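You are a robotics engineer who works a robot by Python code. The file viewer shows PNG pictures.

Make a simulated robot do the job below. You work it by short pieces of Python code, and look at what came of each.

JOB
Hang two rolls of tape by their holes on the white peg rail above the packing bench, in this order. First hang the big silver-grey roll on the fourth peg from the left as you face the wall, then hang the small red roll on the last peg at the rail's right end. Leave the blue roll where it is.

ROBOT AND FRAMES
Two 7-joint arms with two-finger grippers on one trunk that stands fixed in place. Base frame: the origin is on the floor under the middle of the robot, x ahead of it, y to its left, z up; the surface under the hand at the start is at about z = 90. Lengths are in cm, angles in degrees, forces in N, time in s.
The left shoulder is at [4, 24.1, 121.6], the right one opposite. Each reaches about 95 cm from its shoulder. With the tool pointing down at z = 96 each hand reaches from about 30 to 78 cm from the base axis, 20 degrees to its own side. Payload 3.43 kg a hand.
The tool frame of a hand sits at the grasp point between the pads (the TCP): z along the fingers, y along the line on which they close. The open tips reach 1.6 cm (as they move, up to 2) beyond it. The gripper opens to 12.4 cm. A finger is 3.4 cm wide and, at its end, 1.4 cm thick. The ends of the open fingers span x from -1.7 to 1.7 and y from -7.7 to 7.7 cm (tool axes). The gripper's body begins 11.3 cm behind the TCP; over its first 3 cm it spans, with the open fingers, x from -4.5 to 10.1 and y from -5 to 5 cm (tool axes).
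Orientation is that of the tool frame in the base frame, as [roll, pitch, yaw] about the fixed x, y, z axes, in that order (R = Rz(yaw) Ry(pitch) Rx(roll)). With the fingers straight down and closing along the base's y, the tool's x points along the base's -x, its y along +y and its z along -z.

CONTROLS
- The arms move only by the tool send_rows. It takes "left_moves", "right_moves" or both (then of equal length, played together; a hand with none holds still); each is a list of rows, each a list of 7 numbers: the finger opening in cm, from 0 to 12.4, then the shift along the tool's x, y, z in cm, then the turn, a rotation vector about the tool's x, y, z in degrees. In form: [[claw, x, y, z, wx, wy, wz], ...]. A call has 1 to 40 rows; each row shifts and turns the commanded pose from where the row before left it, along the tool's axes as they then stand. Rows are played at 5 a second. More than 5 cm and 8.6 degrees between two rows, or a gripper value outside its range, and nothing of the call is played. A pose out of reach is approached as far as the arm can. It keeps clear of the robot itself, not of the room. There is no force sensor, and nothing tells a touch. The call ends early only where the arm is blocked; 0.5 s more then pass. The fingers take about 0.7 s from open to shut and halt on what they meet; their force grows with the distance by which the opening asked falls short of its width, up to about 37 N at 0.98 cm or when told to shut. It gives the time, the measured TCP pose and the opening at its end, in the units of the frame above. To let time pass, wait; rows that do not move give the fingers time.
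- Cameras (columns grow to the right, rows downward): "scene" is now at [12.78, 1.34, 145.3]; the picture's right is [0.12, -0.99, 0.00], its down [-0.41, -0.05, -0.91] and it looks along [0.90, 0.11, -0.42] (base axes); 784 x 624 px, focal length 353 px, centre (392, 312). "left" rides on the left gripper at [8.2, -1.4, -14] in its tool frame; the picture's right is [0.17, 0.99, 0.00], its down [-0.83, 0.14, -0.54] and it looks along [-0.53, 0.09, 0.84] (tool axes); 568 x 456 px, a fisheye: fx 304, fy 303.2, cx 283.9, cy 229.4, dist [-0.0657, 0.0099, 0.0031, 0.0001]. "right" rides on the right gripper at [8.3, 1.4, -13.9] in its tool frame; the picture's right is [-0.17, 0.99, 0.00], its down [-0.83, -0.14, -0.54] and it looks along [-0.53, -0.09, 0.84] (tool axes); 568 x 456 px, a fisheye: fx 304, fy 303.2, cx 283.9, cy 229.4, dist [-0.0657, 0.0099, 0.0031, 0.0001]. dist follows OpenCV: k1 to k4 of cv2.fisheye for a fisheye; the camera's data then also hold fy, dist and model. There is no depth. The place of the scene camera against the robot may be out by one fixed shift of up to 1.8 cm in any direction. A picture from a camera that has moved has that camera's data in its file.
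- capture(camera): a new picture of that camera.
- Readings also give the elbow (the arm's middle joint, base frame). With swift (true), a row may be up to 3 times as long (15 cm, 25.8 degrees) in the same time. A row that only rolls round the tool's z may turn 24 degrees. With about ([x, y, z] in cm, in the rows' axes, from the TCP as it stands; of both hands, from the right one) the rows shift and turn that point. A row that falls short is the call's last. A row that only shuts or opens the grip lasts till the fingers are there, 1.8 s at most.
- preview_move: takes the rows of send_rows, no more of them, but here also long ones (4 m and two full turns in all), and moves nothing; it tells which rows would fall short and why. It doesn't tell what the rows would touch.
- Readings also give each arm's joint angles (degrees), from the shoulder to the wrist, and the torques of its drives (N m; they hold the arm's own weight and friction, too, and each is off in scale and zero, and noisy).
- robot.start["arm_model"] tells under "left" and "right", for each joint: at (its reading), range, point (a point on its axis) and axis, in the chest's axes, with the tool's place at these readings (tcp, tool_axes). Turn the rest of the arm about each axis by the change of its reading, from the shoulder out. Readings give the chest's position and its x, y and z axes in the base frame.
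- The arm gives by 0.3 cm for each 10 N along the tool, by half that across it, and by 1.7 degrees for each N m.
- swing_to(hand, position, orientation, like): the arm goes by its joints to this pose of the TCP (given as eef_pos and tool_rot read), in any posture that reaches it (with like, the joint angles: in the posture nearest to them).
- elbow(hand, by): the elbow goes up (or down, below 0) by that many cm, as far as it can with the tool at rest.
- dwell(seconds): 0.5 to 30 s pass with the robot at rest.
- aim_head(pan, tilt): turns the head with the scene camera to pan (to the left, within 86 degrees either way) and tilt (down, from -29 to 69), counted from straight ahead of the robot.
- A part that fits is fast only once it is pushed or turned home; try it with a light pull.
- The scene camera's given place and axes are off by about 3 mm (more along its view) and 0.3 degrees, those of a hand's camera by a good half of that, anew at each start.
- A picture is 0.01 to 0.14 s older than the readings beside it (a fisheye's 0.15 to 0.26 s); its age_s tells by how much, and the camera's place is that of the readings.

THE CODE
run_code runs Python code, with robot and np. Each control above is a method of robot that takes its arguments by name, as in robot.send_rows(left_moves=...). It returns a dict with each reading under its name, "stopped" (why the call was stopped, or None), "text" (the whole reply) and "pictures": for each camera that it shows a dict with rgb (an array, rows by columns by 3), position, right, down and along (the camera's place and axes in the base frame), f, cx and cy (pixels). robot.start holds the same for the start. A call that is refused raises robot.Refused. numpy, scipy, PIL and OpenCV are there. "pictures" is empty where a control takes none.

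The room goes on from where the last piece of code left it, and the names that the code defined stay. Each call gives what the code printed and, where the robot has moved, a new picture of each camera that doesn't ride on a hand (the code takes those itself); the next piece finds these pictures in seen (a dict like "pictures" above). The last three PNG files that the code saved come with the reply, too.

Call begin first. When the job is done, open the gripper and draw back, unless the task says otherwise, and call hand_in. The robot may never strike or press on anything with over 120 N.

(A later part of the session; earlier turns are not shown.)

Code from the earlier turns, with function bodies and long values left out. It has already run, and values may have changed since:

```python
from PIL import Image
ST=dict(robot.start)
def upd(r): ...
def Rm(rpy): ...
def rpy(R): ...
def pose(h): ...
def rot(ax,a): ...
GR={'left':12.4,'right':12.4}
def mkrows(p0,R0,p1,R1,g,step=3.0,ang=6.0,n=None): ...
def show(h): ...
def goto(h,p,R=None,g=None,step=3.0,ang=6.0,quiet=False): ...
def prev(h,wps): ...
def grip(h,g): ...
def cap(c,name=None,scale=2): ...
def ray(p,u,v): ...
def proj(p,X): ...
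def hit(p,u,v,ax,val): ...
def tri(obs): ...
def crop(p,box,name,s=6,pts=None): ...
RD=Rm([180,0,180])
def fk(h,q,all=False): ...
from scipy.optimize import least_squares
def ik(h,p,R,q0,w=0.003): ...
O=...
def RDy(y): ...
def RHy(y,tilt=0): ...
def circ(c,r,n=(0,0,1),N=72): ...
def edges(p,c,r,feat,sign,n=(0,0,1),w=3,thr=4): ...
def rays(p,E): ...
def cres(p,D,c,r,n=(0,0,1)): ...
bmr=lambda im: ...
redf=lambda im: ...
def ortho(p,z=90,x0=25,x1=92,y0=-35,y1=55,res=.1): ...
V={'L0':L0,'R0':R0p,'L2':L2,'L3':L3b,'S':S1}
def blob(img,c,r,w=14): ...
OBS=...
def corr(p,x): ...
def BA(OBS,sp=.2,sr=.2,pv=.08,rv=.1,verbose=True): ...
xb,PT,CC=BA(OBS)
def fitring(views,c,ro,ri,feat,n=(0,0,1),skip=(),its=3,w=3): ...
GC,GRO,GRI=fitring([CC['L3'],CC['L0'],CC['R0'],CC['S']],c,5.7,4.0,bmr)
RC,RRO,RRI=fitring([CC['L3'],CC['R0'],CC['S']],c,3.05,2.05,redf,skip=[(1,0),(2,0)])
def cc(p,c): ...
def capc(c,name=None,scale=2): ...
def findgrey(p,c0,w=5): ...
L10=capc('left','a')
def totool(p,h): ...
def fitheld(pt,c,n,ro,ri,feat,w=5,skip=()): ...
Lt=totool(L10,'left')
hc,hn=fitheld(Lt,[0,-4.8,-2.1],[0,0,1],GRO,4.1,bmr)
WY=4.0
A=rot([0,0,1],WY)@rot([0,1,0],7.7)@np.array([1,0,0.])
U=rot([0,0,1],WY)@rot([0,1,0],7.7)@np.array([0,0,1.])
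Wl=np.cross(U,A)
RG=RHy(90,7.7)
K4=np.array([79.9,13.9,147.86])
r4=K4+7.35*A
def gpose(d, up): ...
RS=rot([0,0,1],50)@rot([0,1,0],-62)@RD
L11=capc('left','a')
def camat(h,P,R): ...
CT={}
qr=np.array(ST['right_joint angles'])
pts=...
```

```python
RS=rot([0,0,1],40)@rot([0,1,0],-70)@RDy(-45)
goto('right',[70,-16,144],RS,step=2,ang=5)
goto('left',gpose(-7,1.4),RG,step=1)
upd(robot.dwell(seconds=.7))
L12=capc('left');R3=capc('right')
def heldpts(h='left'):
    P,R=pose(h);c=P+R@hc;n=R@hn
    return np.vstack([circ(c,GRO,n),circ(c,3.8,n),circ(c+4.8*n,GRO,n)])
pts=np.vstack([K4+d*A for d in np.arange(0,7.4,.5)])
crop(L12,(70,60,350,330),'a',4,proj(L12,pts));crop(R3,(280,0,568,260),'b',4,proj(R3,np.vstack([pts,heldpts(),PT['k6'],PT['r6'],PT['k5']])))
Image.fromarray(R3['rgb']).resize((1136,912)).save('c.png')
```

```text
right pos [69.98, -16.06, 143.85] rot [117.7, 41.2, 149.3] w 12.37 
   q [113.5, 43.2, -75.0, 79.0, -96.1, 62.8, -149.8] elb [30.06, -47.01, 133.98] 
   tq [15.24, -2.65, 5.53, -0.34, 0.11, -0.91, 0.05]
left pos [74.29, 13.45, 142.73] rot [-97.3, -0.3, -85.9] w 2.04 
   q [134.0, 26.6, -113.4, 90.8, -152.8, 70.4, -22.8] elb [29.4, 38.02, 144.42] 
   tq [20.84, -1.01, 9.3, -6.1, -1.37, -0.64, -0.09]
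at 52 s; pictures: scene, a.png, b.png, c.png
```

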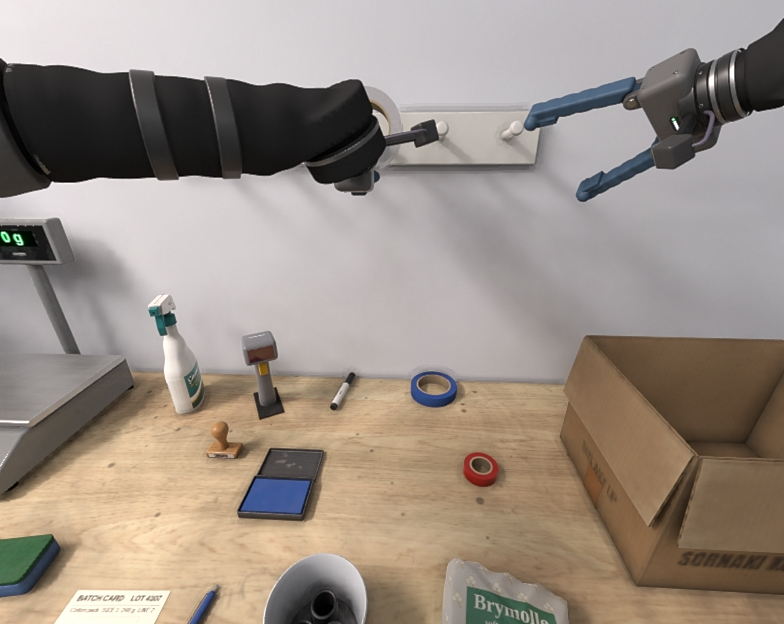

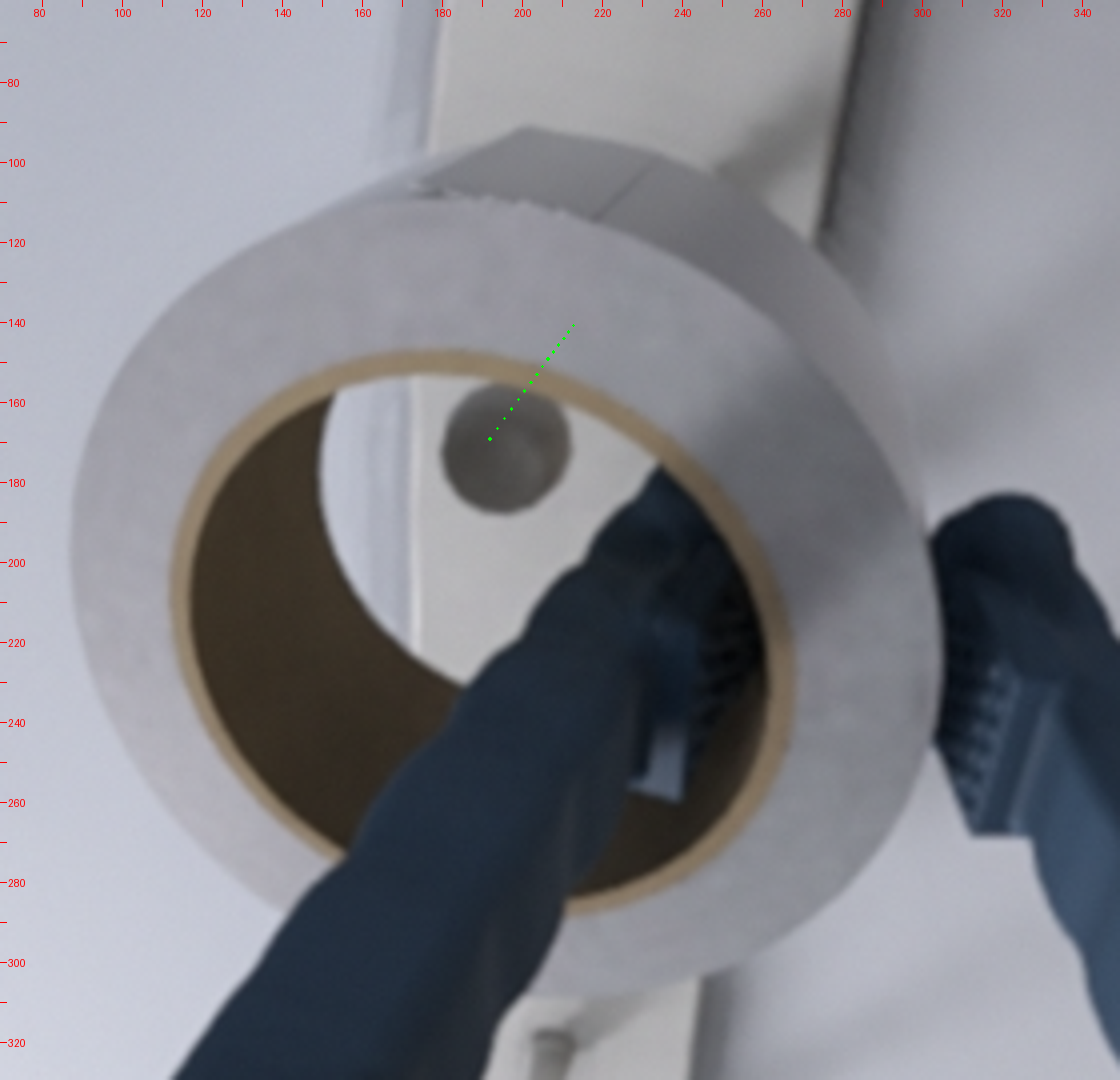

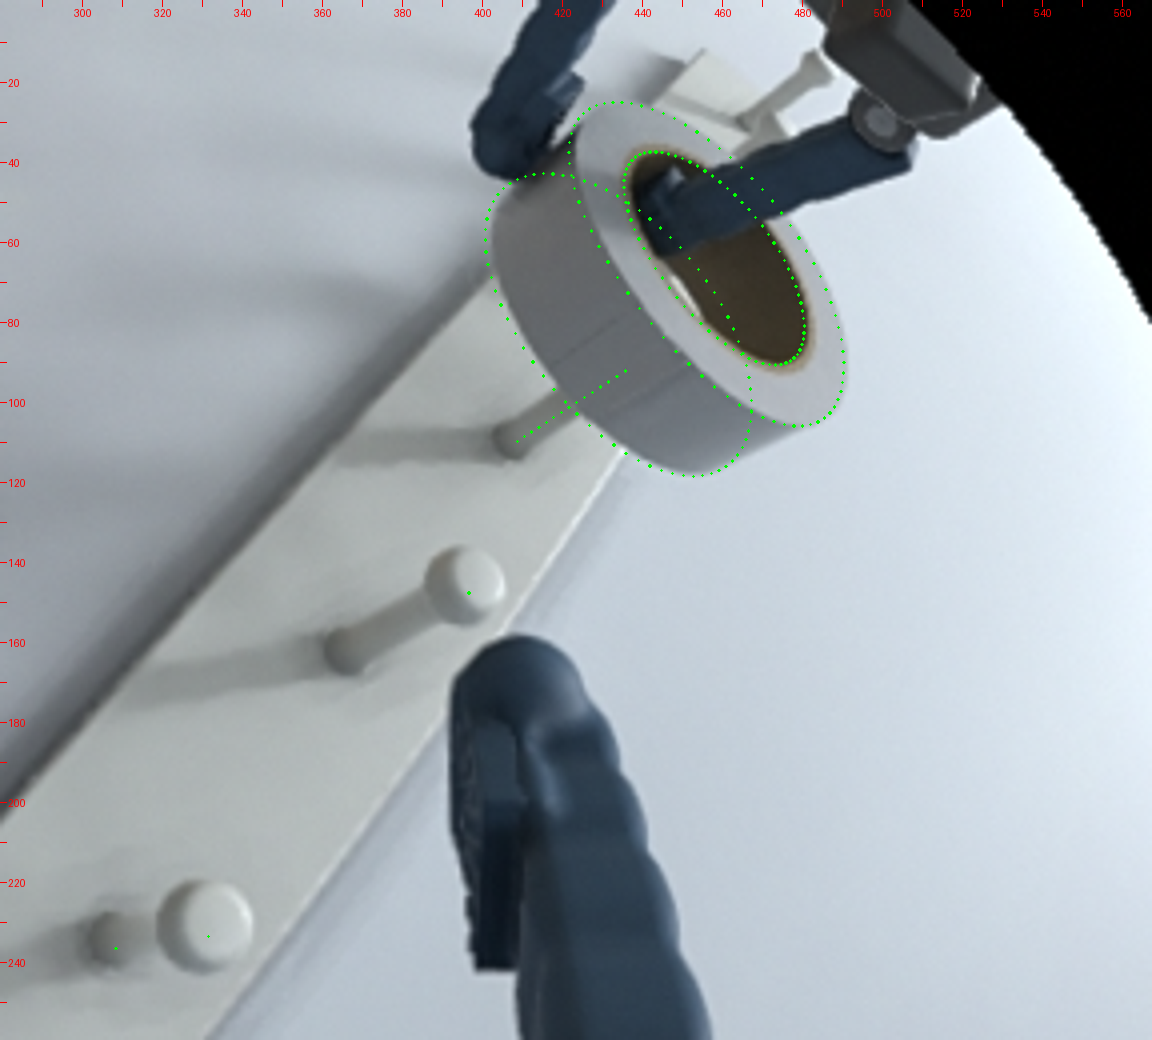

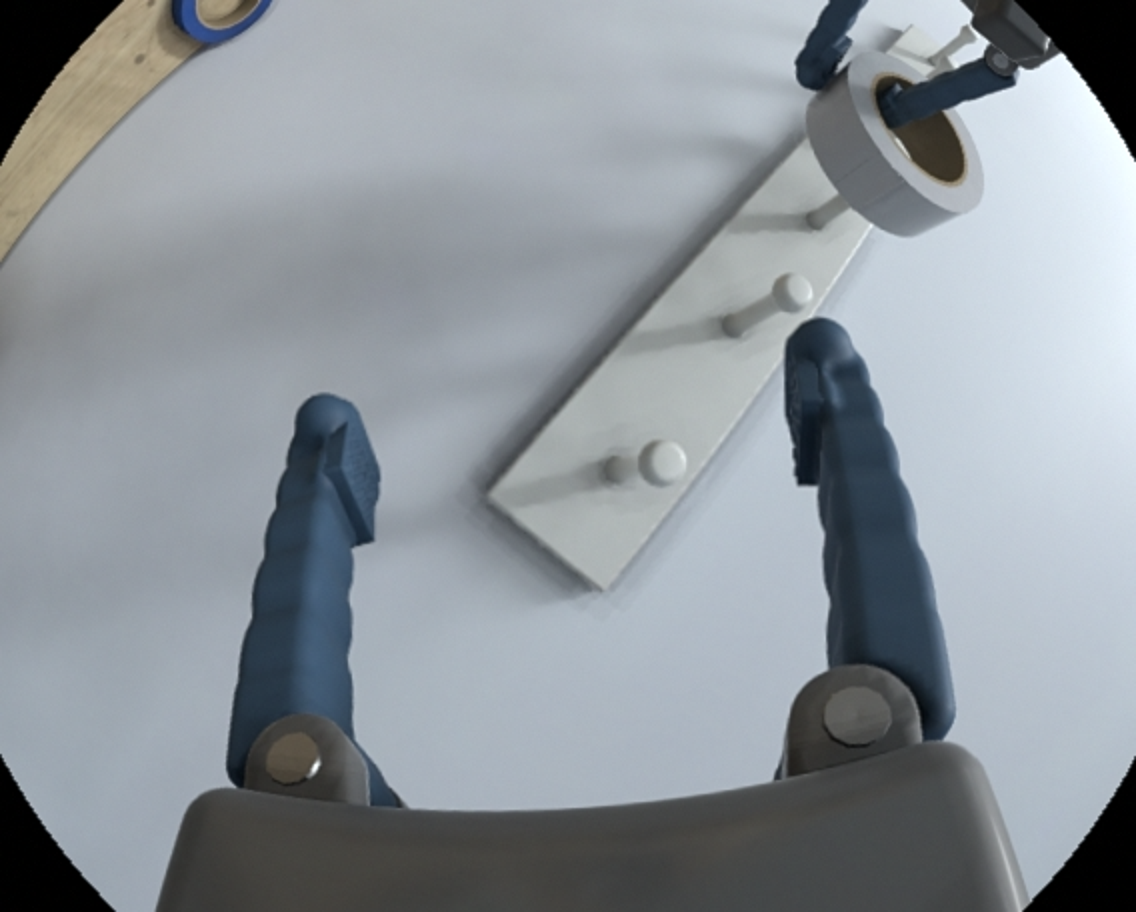

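```python
def raw(p,c): return corr(p,-xb[{'left':0,'right':6,'scene':12}[c]:][:6])
V['L12']=raw(L12,'left');V['R3']=raw(R3,'right')
OBS+=[('k4','L12',np.array([196,171.5])),('k6','R3',np.array([330.7,231])),('r6','R3',np.array([307.5,234])),('k5','R3',np.array([395.5,145.8])),('r4','R3',np.array([407,109.3])),('cb','R3',np.array([244,248.5])),('ct','R3',np.array([302,295.5]))]
xb,PT,CC=BA(OBS)
for k in O: print(k,PT[k])
Lt=totool(cc(V['L12'],'left'),'left');hc,hn=fitheld(Lt,hc,hn,GRO,4.1,bmr)
K4=PT['k4'].copy();print('peg len',(PT['r4']-K4)@A,(PT['r6']-PT['k6'])@A,(PT['r4']-K4)@U,(PT['r6']-PT['k6'])@U)
goto('left',gpose(-1.5,1.5),RG,step=.7)
upd(robot.dwell(seconds=.5))
L13=capc('left');R4=capc('right')
pts=np.vstack([K4+d*A for d in np.arange(0,7.4,.5)])
crop(L13,(70,60,350,330),'a',4,proj(L13,pts));crop(R4,(340,0,520,160),'b',6,proj(R4,np.vstack([pts,heldpts()])))
```

```text
L [ 0.2   0.11  0.21 -0.12  0.22  0.1 ] R [-0.04  0.15  0.04 -0.12 -0.09 -0.08] S [-0.56  0.77  0.22 -0.13  0.21  0.26] table 89.91490046214093 cost 21.055363459784942
L0 [ 0.03 -0.    0.    0.01  0.07 -0.01]
L1 [-0.01  0.03 -0.01 -0.04 -0.02  0.01]
L12 [-0.04  0.   -0.01 -0.   -0.02 -0.  ]
L2 [ 0.05 -0.06  0.04  0.06  0.01  0.04]
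L3 [ 0.01  0.04  0.01 -0.07  0.02 -0.01]
R0 [-0.03  0.07  0.   -0.13 -0.04  0.02]
R1 [ 0.01 -0.08  0.    0.12 -0.   -0.06]
R3 [ 0.02  0.03  0.   -0.02  0.02  0.02]
S [-0.    0.    0.   -0.01  0.02  0.03]
px 0.20090410318964846 [(('cb', 'S'), np.float64(0.9)), (('K4', 'L2'), np.float64(0.7)), (('r6', 'R1'), np.float64(0.7)), (('F2', 'S'), np.float64(0.5)), (('r6', 'S'), np.float64(0.5)), (('cb', 'R1'), np.float64(0.5))]
k6 [ 81.41 -10.99 147.79]
r6 [ 88.71 -10.61 146.79]
k5 [ 80.59   1.51 147.76]
k4 [ 79.84  14.03 147.71]
r4 [ 86.83  14.21 146.77]
r3 [ 86.14  26.56 146.7 ]
cb [ 89.23 -16.65 142.15]
ct [ 89.04 -16.57 150.86]
held [-0.23 -4.53 -1.97] [ 0.01 -0.    1.  ] 0.0020873183351071134 63
peg len 7.041383888220369 7.374048455724263 -0.00375513401926649 -0.00457859258541458
left pos [79.63, 13.85, 141.82] rot [-97.5, 0.2, -86.0] w 2.04 
   q [128.3, 23.0, -112.4, 79.5, -151.7, 64.1, -25.2] elb [32.09, 35.51, 142.1] 
   tq [23.07, -0.48, 9.15, -5.8, -1.42, -0.68, -0.02]
at 54 s; pictures: scene, a.png, b.png
```

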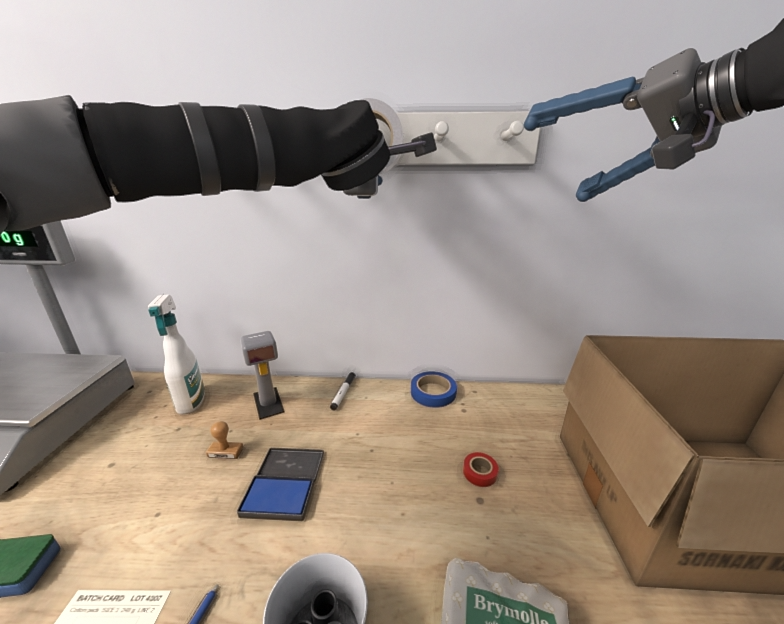

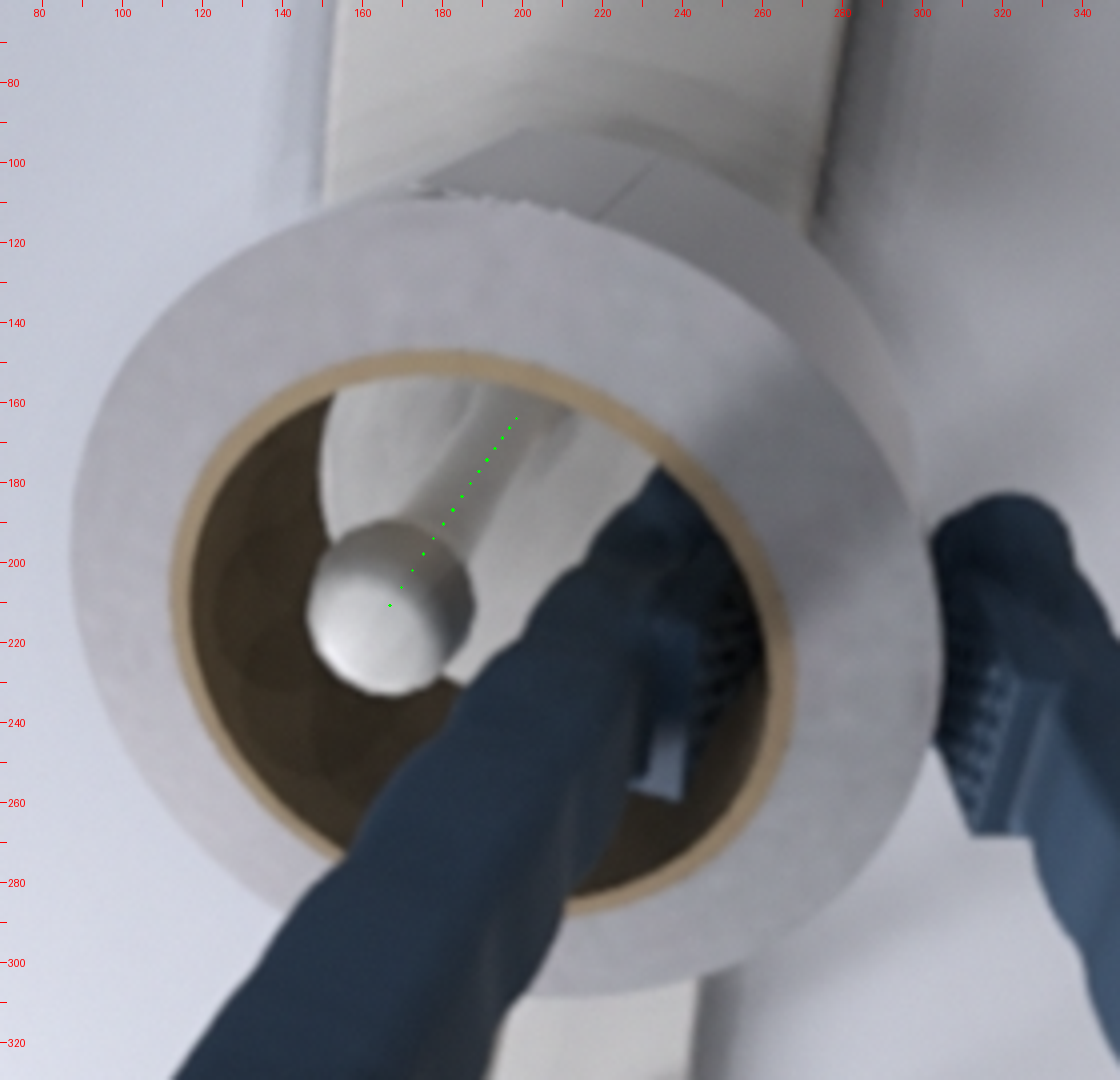

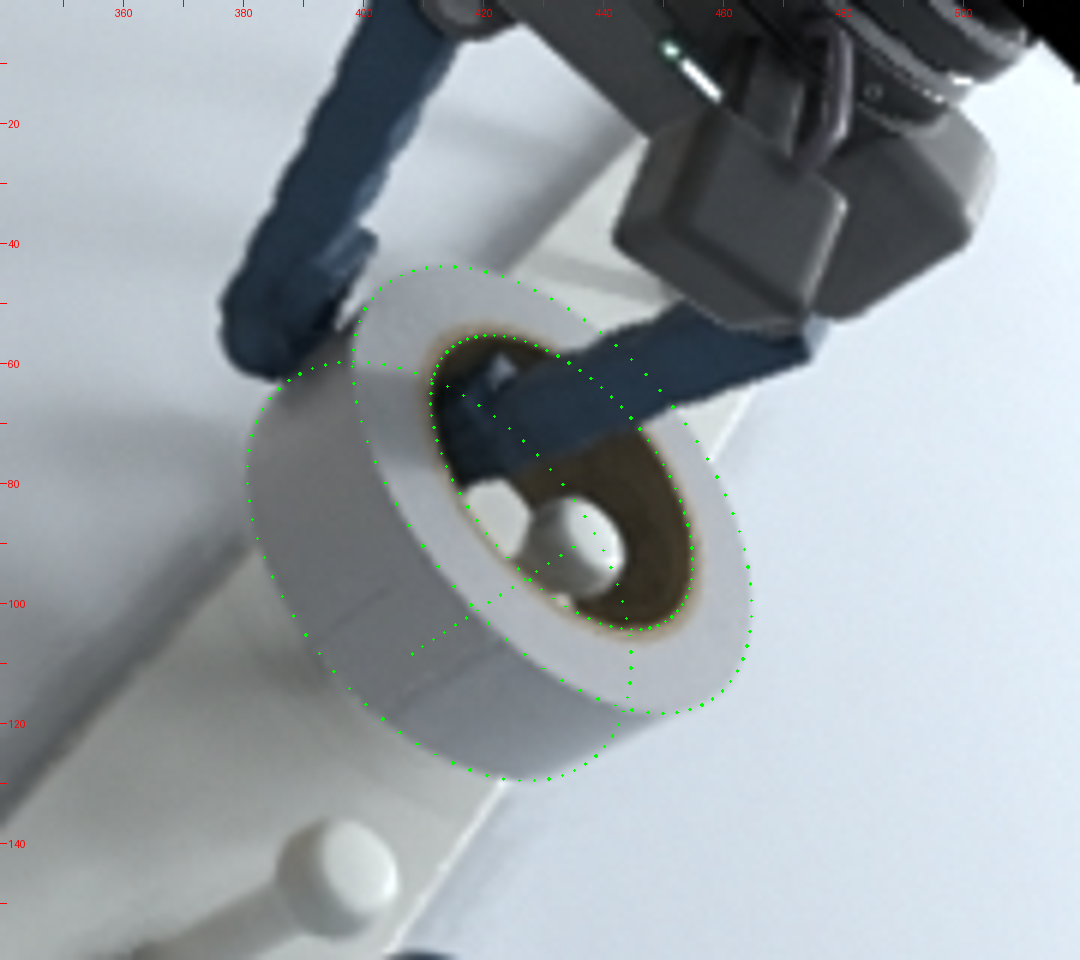

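```python
goto('left',gpose(1.4,1.7),RG,step=.6)
goto('left',gpose(1.4,2.85),RG,step=.3)
upd(robot.dwell(seconds=.5))
L14=capc('left');R5=capc('right')
crop(L14,(70,60,350,330),'a',4,proj(L14,pts));crop(R5,(340,0,520,160),'b',6,proj(R5,np.vstack([pts,heldpts()])))
P,R=pose('left');print('peg in roll frame',R.T@(K4-P)-hc, R.T@(K4+6*A-P)-hc)
```

```text
left pos [82.28, 14.08, 140.96] rot [-97.5, 0.2, -86.0] w 2.04 
   q [125.2, 21.0, -111.7, 73.2, -151.0, 60.4, -26.2] elb [33.38, 34.31, 141.09] 
   tq [24.12, -0.43, 9.16, -5.56, -1.23, -0.71, -0.06]
left pos [82.22, 13.88, 140.06] rot [-98.0, -0.4, -86.1] w 2.04 
   q [124.7, 21.3, -111.7, 74.2, -151.6, 60.9, -25.1] elb [33.53, 34.83, 140.71] 
   tq [24.14, -0.32, 9.21, -5.37, -1.25, -0.66, -0.08]
peg in roll frame [-0.04 -2.73 -1.44] [-0.05 -2.77  4.56]
at 57 s; pictures: scene, a.png, b.png
```

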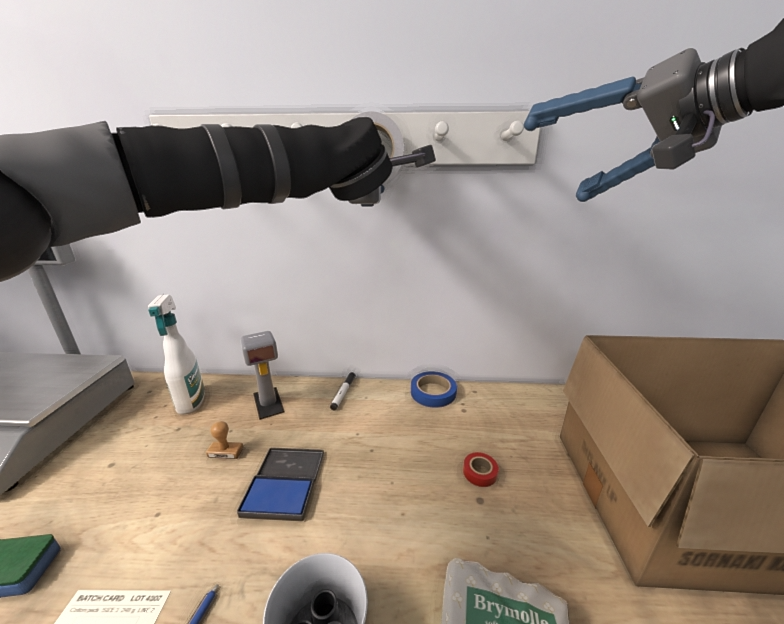

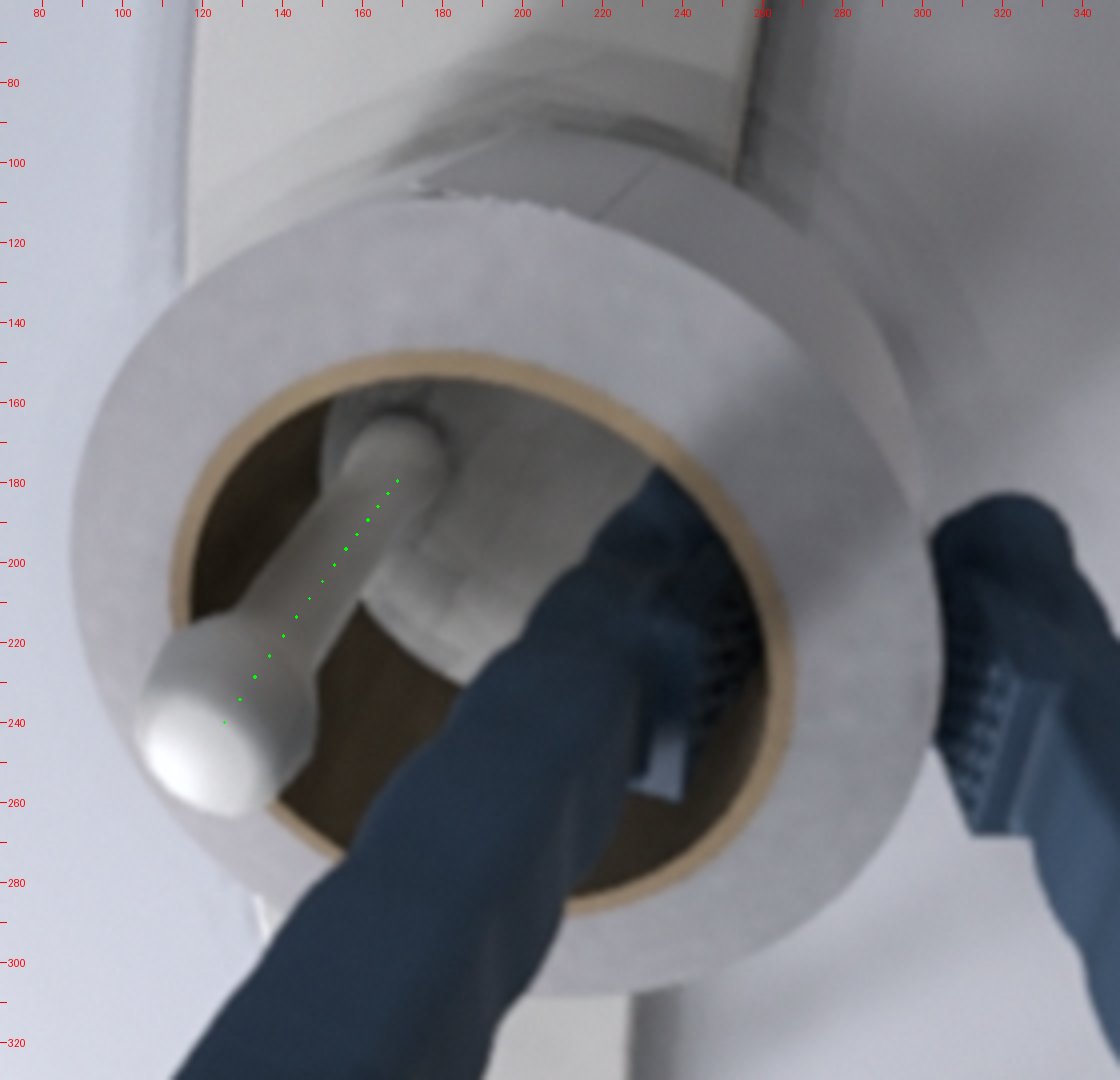

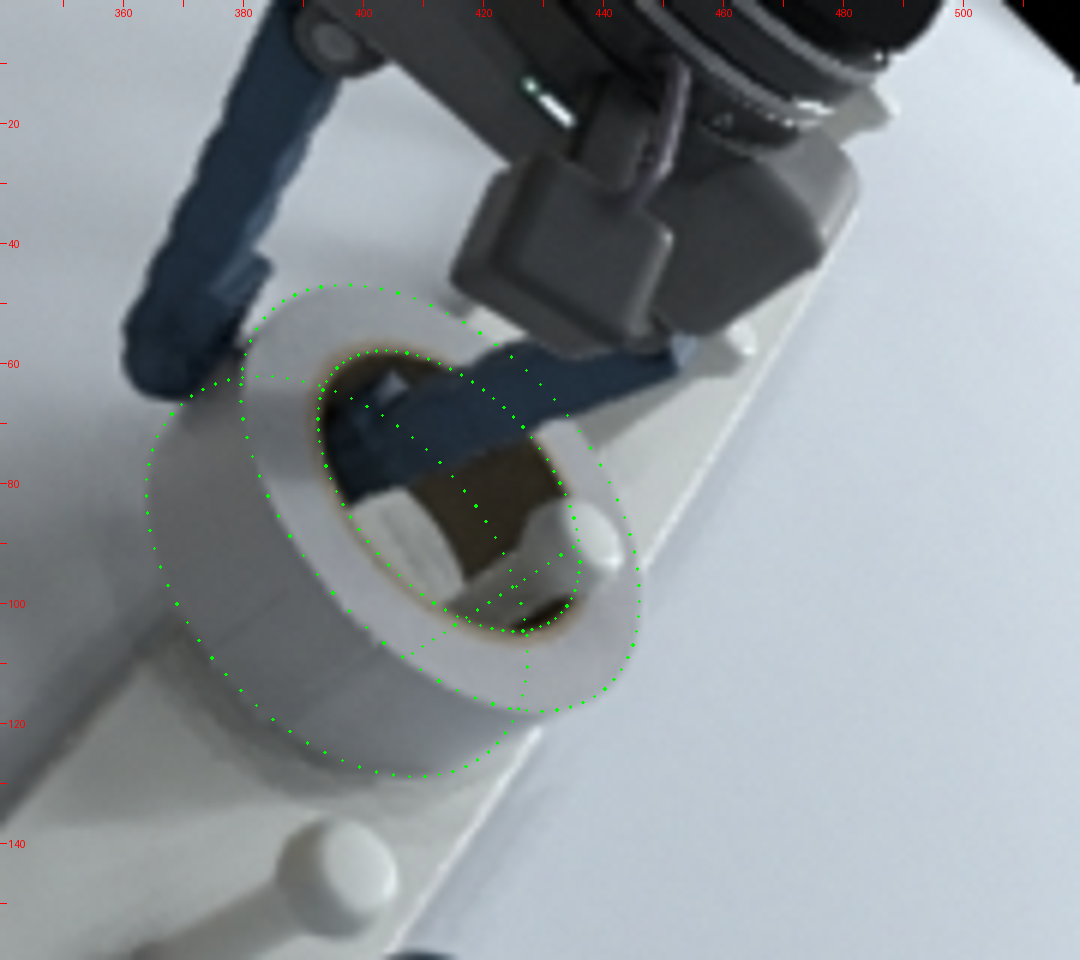

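```python
upd(robot.send_rows(left_moves=[[0,0,.15,0,0,0,0],[0,0,.15,0,0,0,0],[0,0,0,0,0,0,0]]));show('left')
upd(robot.send_rows(left_moves=[[w,0,0,0,0,0,0] for w in (1.0,1.4,1.8,2.2,2.6,3.0,3.4,3.8,4.2,4.2,4.2)]));GR['left']=4.2
upd(robot.dwell(seconds=1.5));show('left')
L15=capc('left','a');R6=capc('right')
crop(R6,(340,0,520,160),'b',6)
```

```text
left pos [82.09, 13.72, 139.67] rot [-98.1, -0.5, -86.0] w 2.04 
   q [124.6, 21.4, -111.8, 74.8, -152.1, 61.2, -24.6] elb [33.48, 34.83, 140.78] 
   tq [24.17, 0.33, 9.0, -5.46, -1.37, -0.68, -0.02]
left pos [82.11, 13.75, 139.68] rot [-98.0, -0.4, -86.0] w 4.21 
   q [124.6, 21.5, -111.9, 74.8, -152.4, 61.1, -24.3] elb [33.34, 34.69, 140.37] 
   tq [22.75, -0.14, 8.2, -4.66, -0.84, -0.38, -0.06]
at 63 s; pictures: scene, a.png, b.png
```

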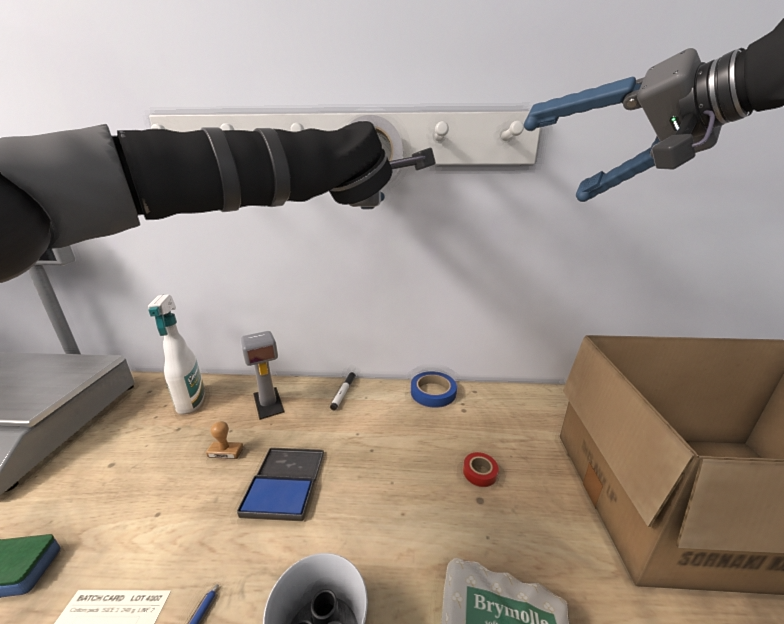

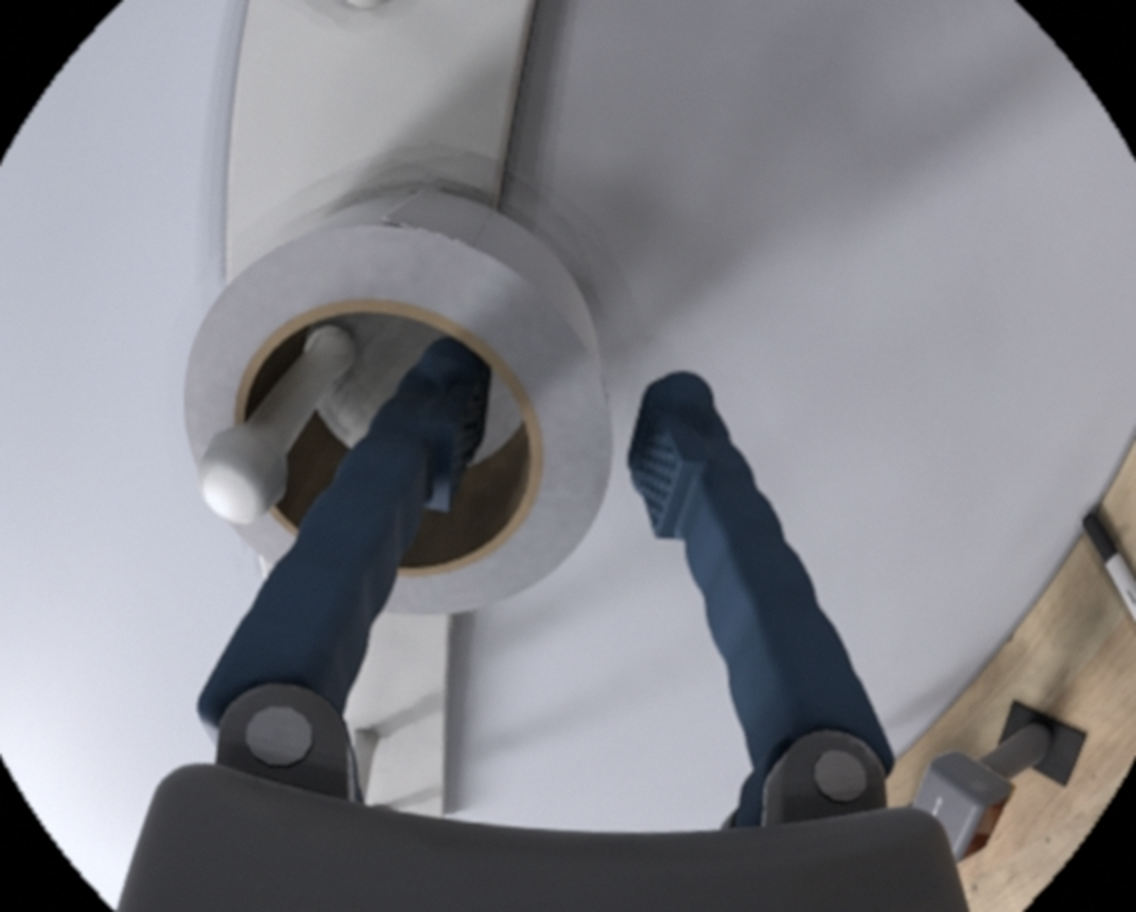

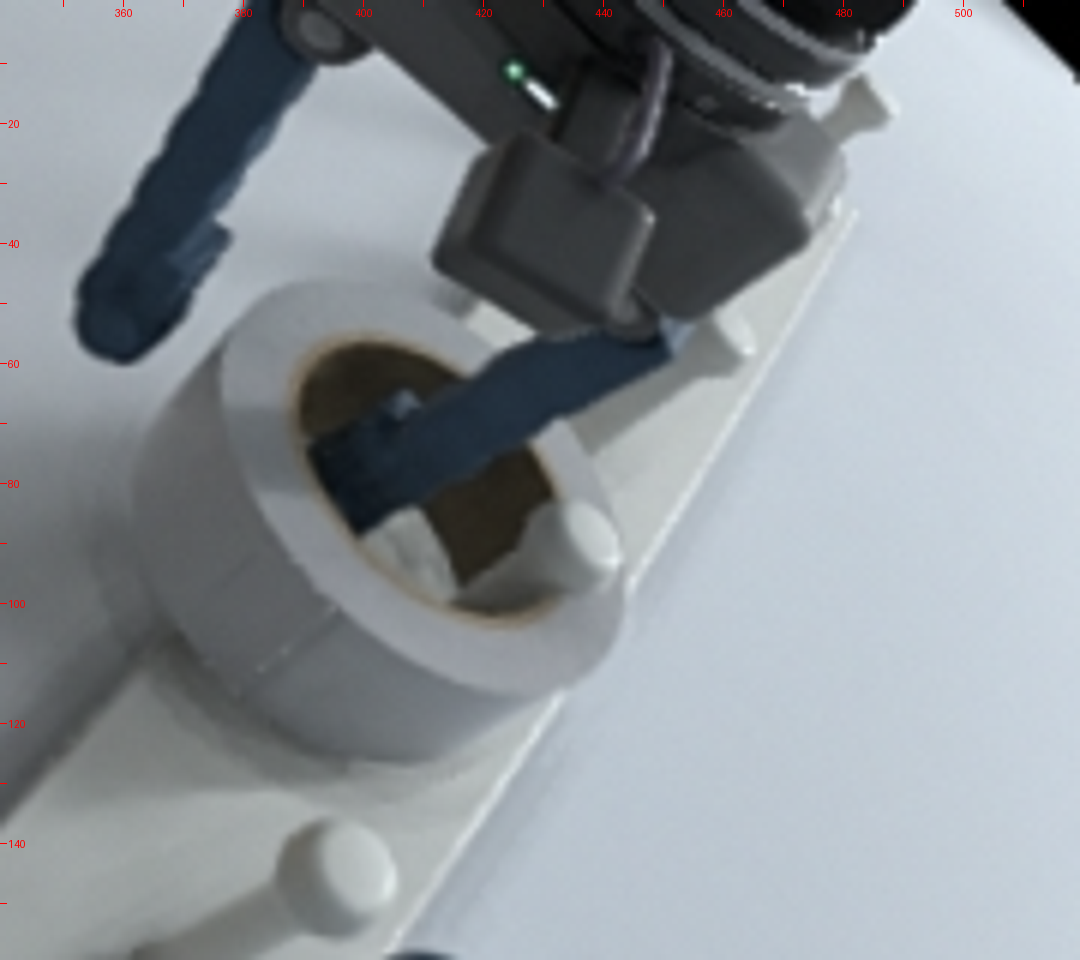

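```python
upd(robot.send_rows(left_moves=[[4.2,0,0,-z,0,0,0] for z in (.4,.6,.8,1,1,1,1.2,1.5,1.5,1.5,1.5,1.5,1)]))
goto('left',[62,30,140],rot([0,0,1],-20)@rot([0,1,0],-70)@RDy(45),g=12.4,step=2.5,ang=5)
prev('right',[([60,-14,128],rot([0,1,0],-30)@RDy(-80)),([61,-8.6,110],RDy(-90)),([61.2,-8.6,92.2],RDy(-90))])
```

```text
left pos [62.05, 29.98, 140.05] rot [-117.3, 41.6, -129.2] w 12.41 
   q [147.5, 64.4, -116.8, 105.5, -101.4, 50.8, -120.4] elb [14.86, 55.81, 136.45] 
   tq [13.31, -9.94, 9.04, -4.0, -0.24, -0.78, -0.1]
every row is in reach
at 69 s; pictures: scene
```

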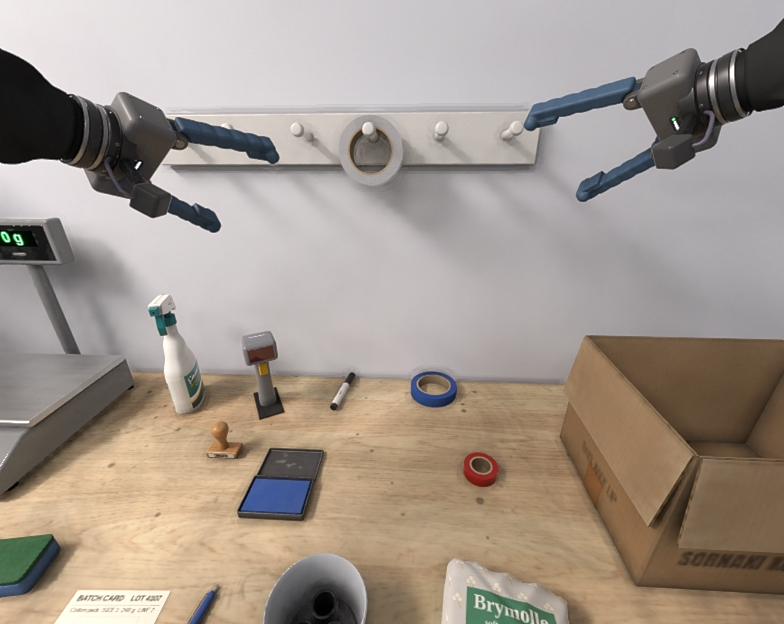

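```python
goto('right',[60,-14,128],rot([0,1,0],-30)@RDy(-80),step=2.5,ang=5)
goto('right',[61,-8.6,110],RDy(-90),step=2.5,ang=5)
upd(robot.dwell(seconds=.7))
R7=capc('right','a')
goto('right',[RC[0],RC[1],98],RDy(-90),g=8.5,step=2)
upd(robot.dwell(seconds=2))
R8=capc('right','b')
def findred(p,c0,w=6):
    c=np.array(c0,float)
    for it in range(2):
        D=rays(p,edges(p,c,RRI,redf,1,w=w,thr=6))
        s=least_squares(lambda x:cres(p,D,np.r_[x[:2],RC[2]],x[2]),np.r_[c[:2],RRI],loss='cauchy',f_scale=.05);c=np.r_[s.x[:2],RC[2]]
    print('red',s.x,len(D),np.median(abs(s.fun)));return c
findred(R7,RC);rc=findred(R8,RC)
```

```text
right pos [60.08, -14.04, 128.02] rot [150.4, 5.0, 98.8] w 12.37 
   q [126.0, 32.5, -95.4, 92.6, -118.7, 106.1, -74.0] elb [30.64, -41.26, 140.47] 
   tq [14.41, -2.42, 4.77, -4.15, -0.32, -0.41, -0.01]
right pos [61.07, -8.69, 109.94] rot [179.8, 0.0, 90.0] w 12.37 
   q [108.9, 18.3, -100.8, 71.1, -107.9, 111.6, -75.1] elb [38.01, -32.61, 132.69] 
   tq [18.51, 0.36, 5.05, -2.07, 0.14, -0.04, 0.05]
right pos [61.21, -8.61, 97.97] rot [179.8, 0.0, 90.0] w 8.47 
   q [97.9, 19.7, -101.7, 75.2, -111.4, 100.1, -66.9] elb [39.38, -33.54, 125.95] 
   tq [18.25, -0.14, 5.67, -0.72, 0.0, -0.11, 0.03]
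red [61.31 -8.39  2.04] 72 0.004026859858195397
red [61.43 -8.39  2.05] 72 0.0012221988724421262
at 79 s; pictures: scene, a.png, b.png
```

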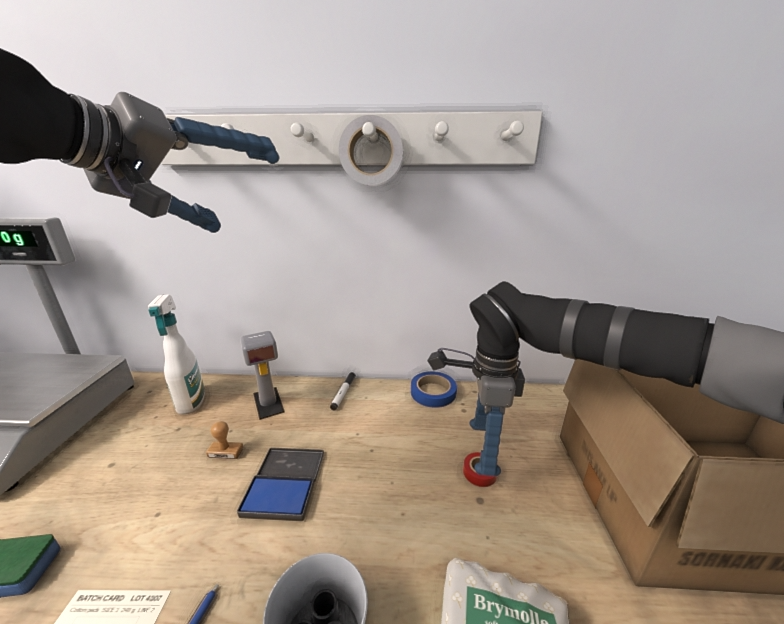

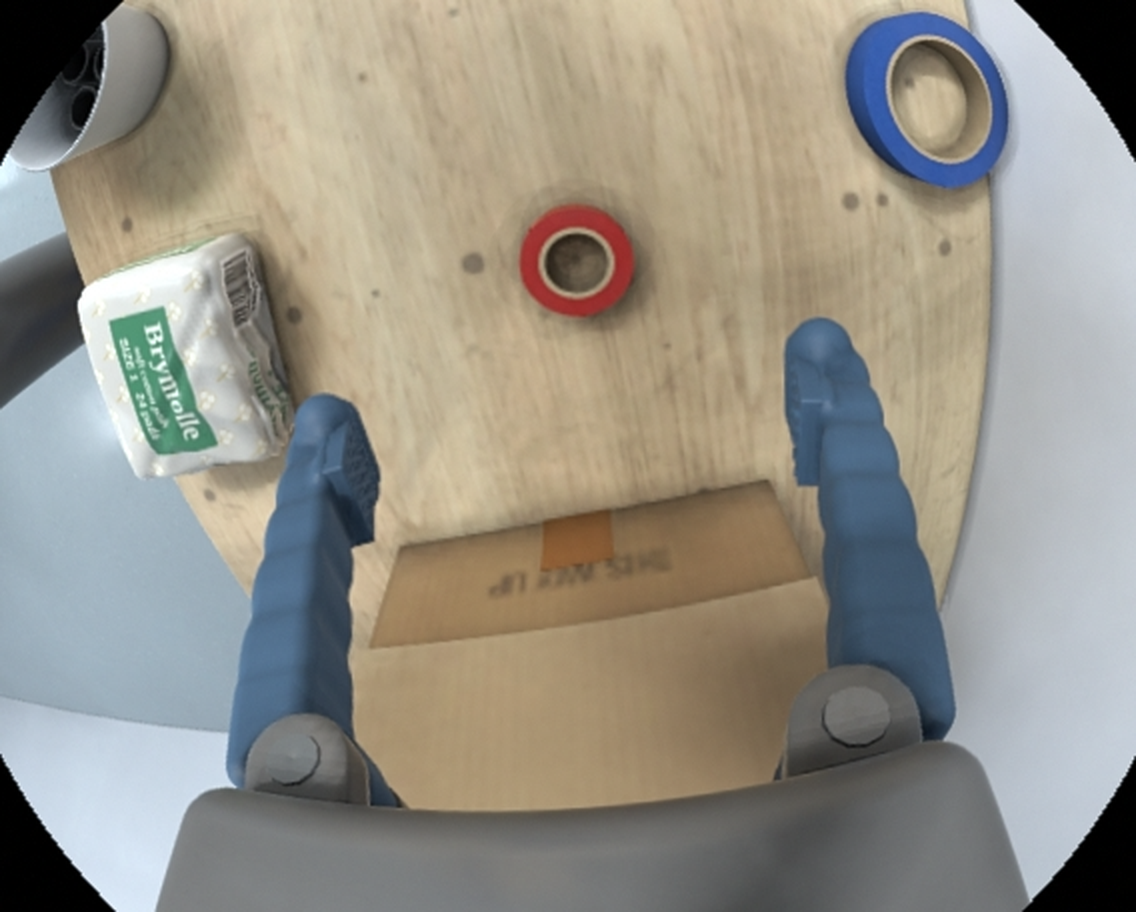

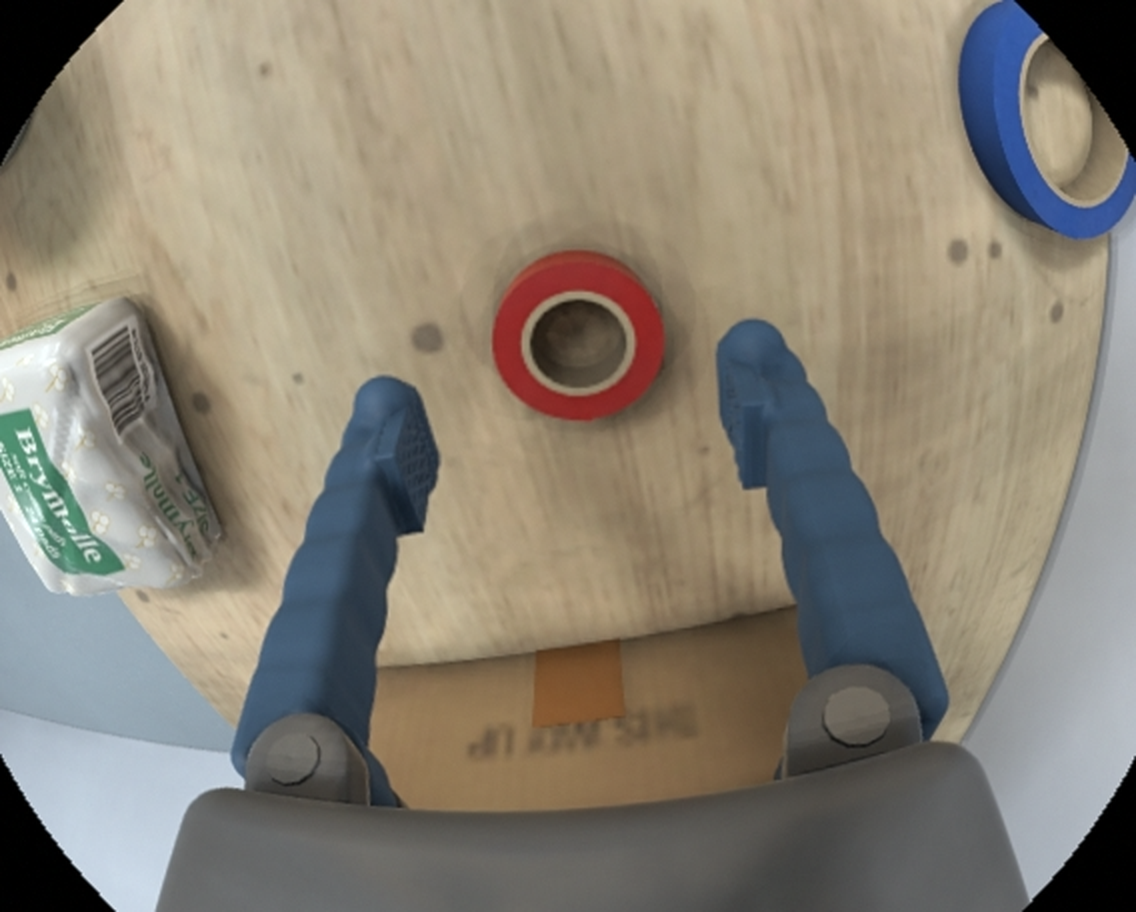

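```python
print('box corner',tri([(CC['S'],696,456),(CC['R0'],175,179)]),tri([(CC['S'],586,337),(CC['R0'],243,329)]))
goto('right',[rc[0]-.05,rc[1]-.08,93.5],RDy(-90),step=1)
upd(robot.dwell(seconds=.5))
R9=capc('right');rc2=findred(R9,rc)
if np.linalg.norm(rc2-rc)<.5:
    goto('right',[rc2[0]-.05,rc2[1]-.05,92.15],RDy(-90),step=.4)
    upd(robot.dwell(seconds=.5))
R10=capc('right','a')
```

```text
box corner (array([ 44.98, -27.79, 113.76]), array([0.12, 0.12])) (array([ 72.87, -26.48, 113.37]), array([0.05, 0.05]))
right pos [61.4, -8.5, 93.54] rot [-179.6, 0.1, 90.2] w 8.47 
   q [93.8, 18.9, -102.4, 73.5, -112.3, 96.6, -65.9] elb [39.64, -33.11, 123.33] 
   tq [18.74, -0.51, 5.2, -0.95, -0.01, -0.1, 0.07]
red [61.46 -8.4   2.04] 72 0.005830009510299883
right pos [61.51, -8.48, 92.19] rot [-179.6, 0.4, 89.6] w 8.47 
   q [92.7, 18.5, -102.9, 73.1, -112.9, 95.6, -64.8] elb [39.84, -32.95, 122.63] 
   tq [18.88, -0.56, 5.59, -0.55, -0.01, -0.1, 0.08]
at 83 s; pictures: scene, a.png
```

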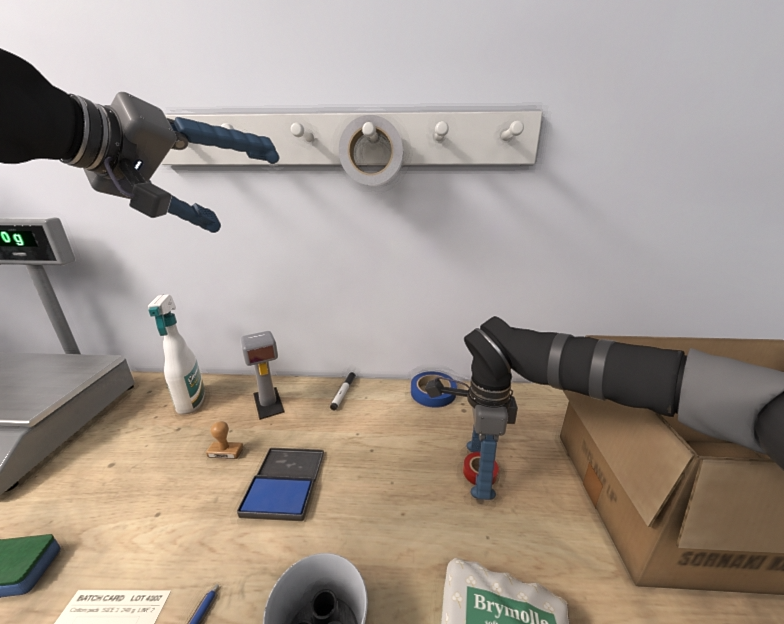

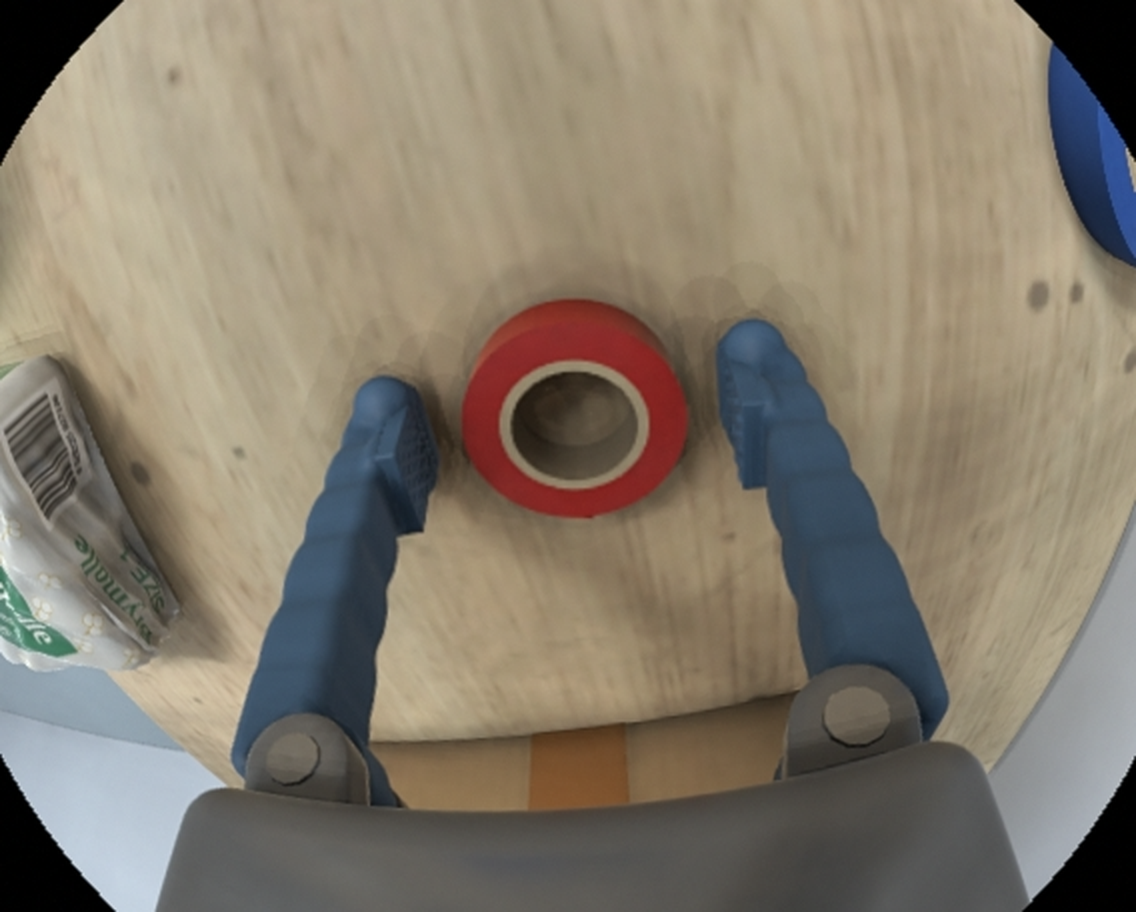

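```python
upd(robot.send_rows(right_moves=[[w,0,0,0,0,0,0] for w in (7.8,7.2,6.7,6.3,5.9,5.5,5.0,5.0,5.0)]));GR['right']=5.0
upd(robot.dwell(seconds=.6));show('right')
R11=capc('right','a')
p,R=pose('right');goto('right',p+[0,0,4],R,step=.8)
upd(robot.dwell(seconds=.7))
R12=capc('right')
Rt=totool(R12,'right')
rh,rn=fitheld(Rt,[0,0,.35],[0,0,1],RRO,2.05,redf,w=8)
crop(R12,(180,120,400,300),'b',5,proj(Rt,np.vstack([circ(rh,RRO,rn),circ(rh,2.05,rn),circ(rh,1.7,rn),circ(rh+1.9*rn,1.7,rn),circ(rh+1.9*rn,RRO,rn)])))
```

```text
right pos [61.5, -8.46, 92.18] rot [-179.7, 0.5, 89.7] w 6.21 
   q [92.7, 18.5, -102.9, 73.1, -112.9, 95.6, -64.8] elb [39.84, -32.95, 122.63] 
   tq [18.75, -0.16, 5.76, -0.81, 0.15, -0.03, 0.07]
right pos [61.43, -8.47, 96.2] rot [-179.7, 0.5, 89.6] w 6.21 
   q [96.6, 18.8, -102.6, 73.7, -111.4, 99.0, -66.4] elb [39.4, -33.12, 125.07] 
   tq [19.7, -1.0, 5.19, -1.04, 0.2, 0.09, 0.0]
held [ 0.11 -0.03  0.28] [0.02 0.01 1.  ] 0.010233678908779797 127
at 88 s; pictures: scene, a.png, b.png
```

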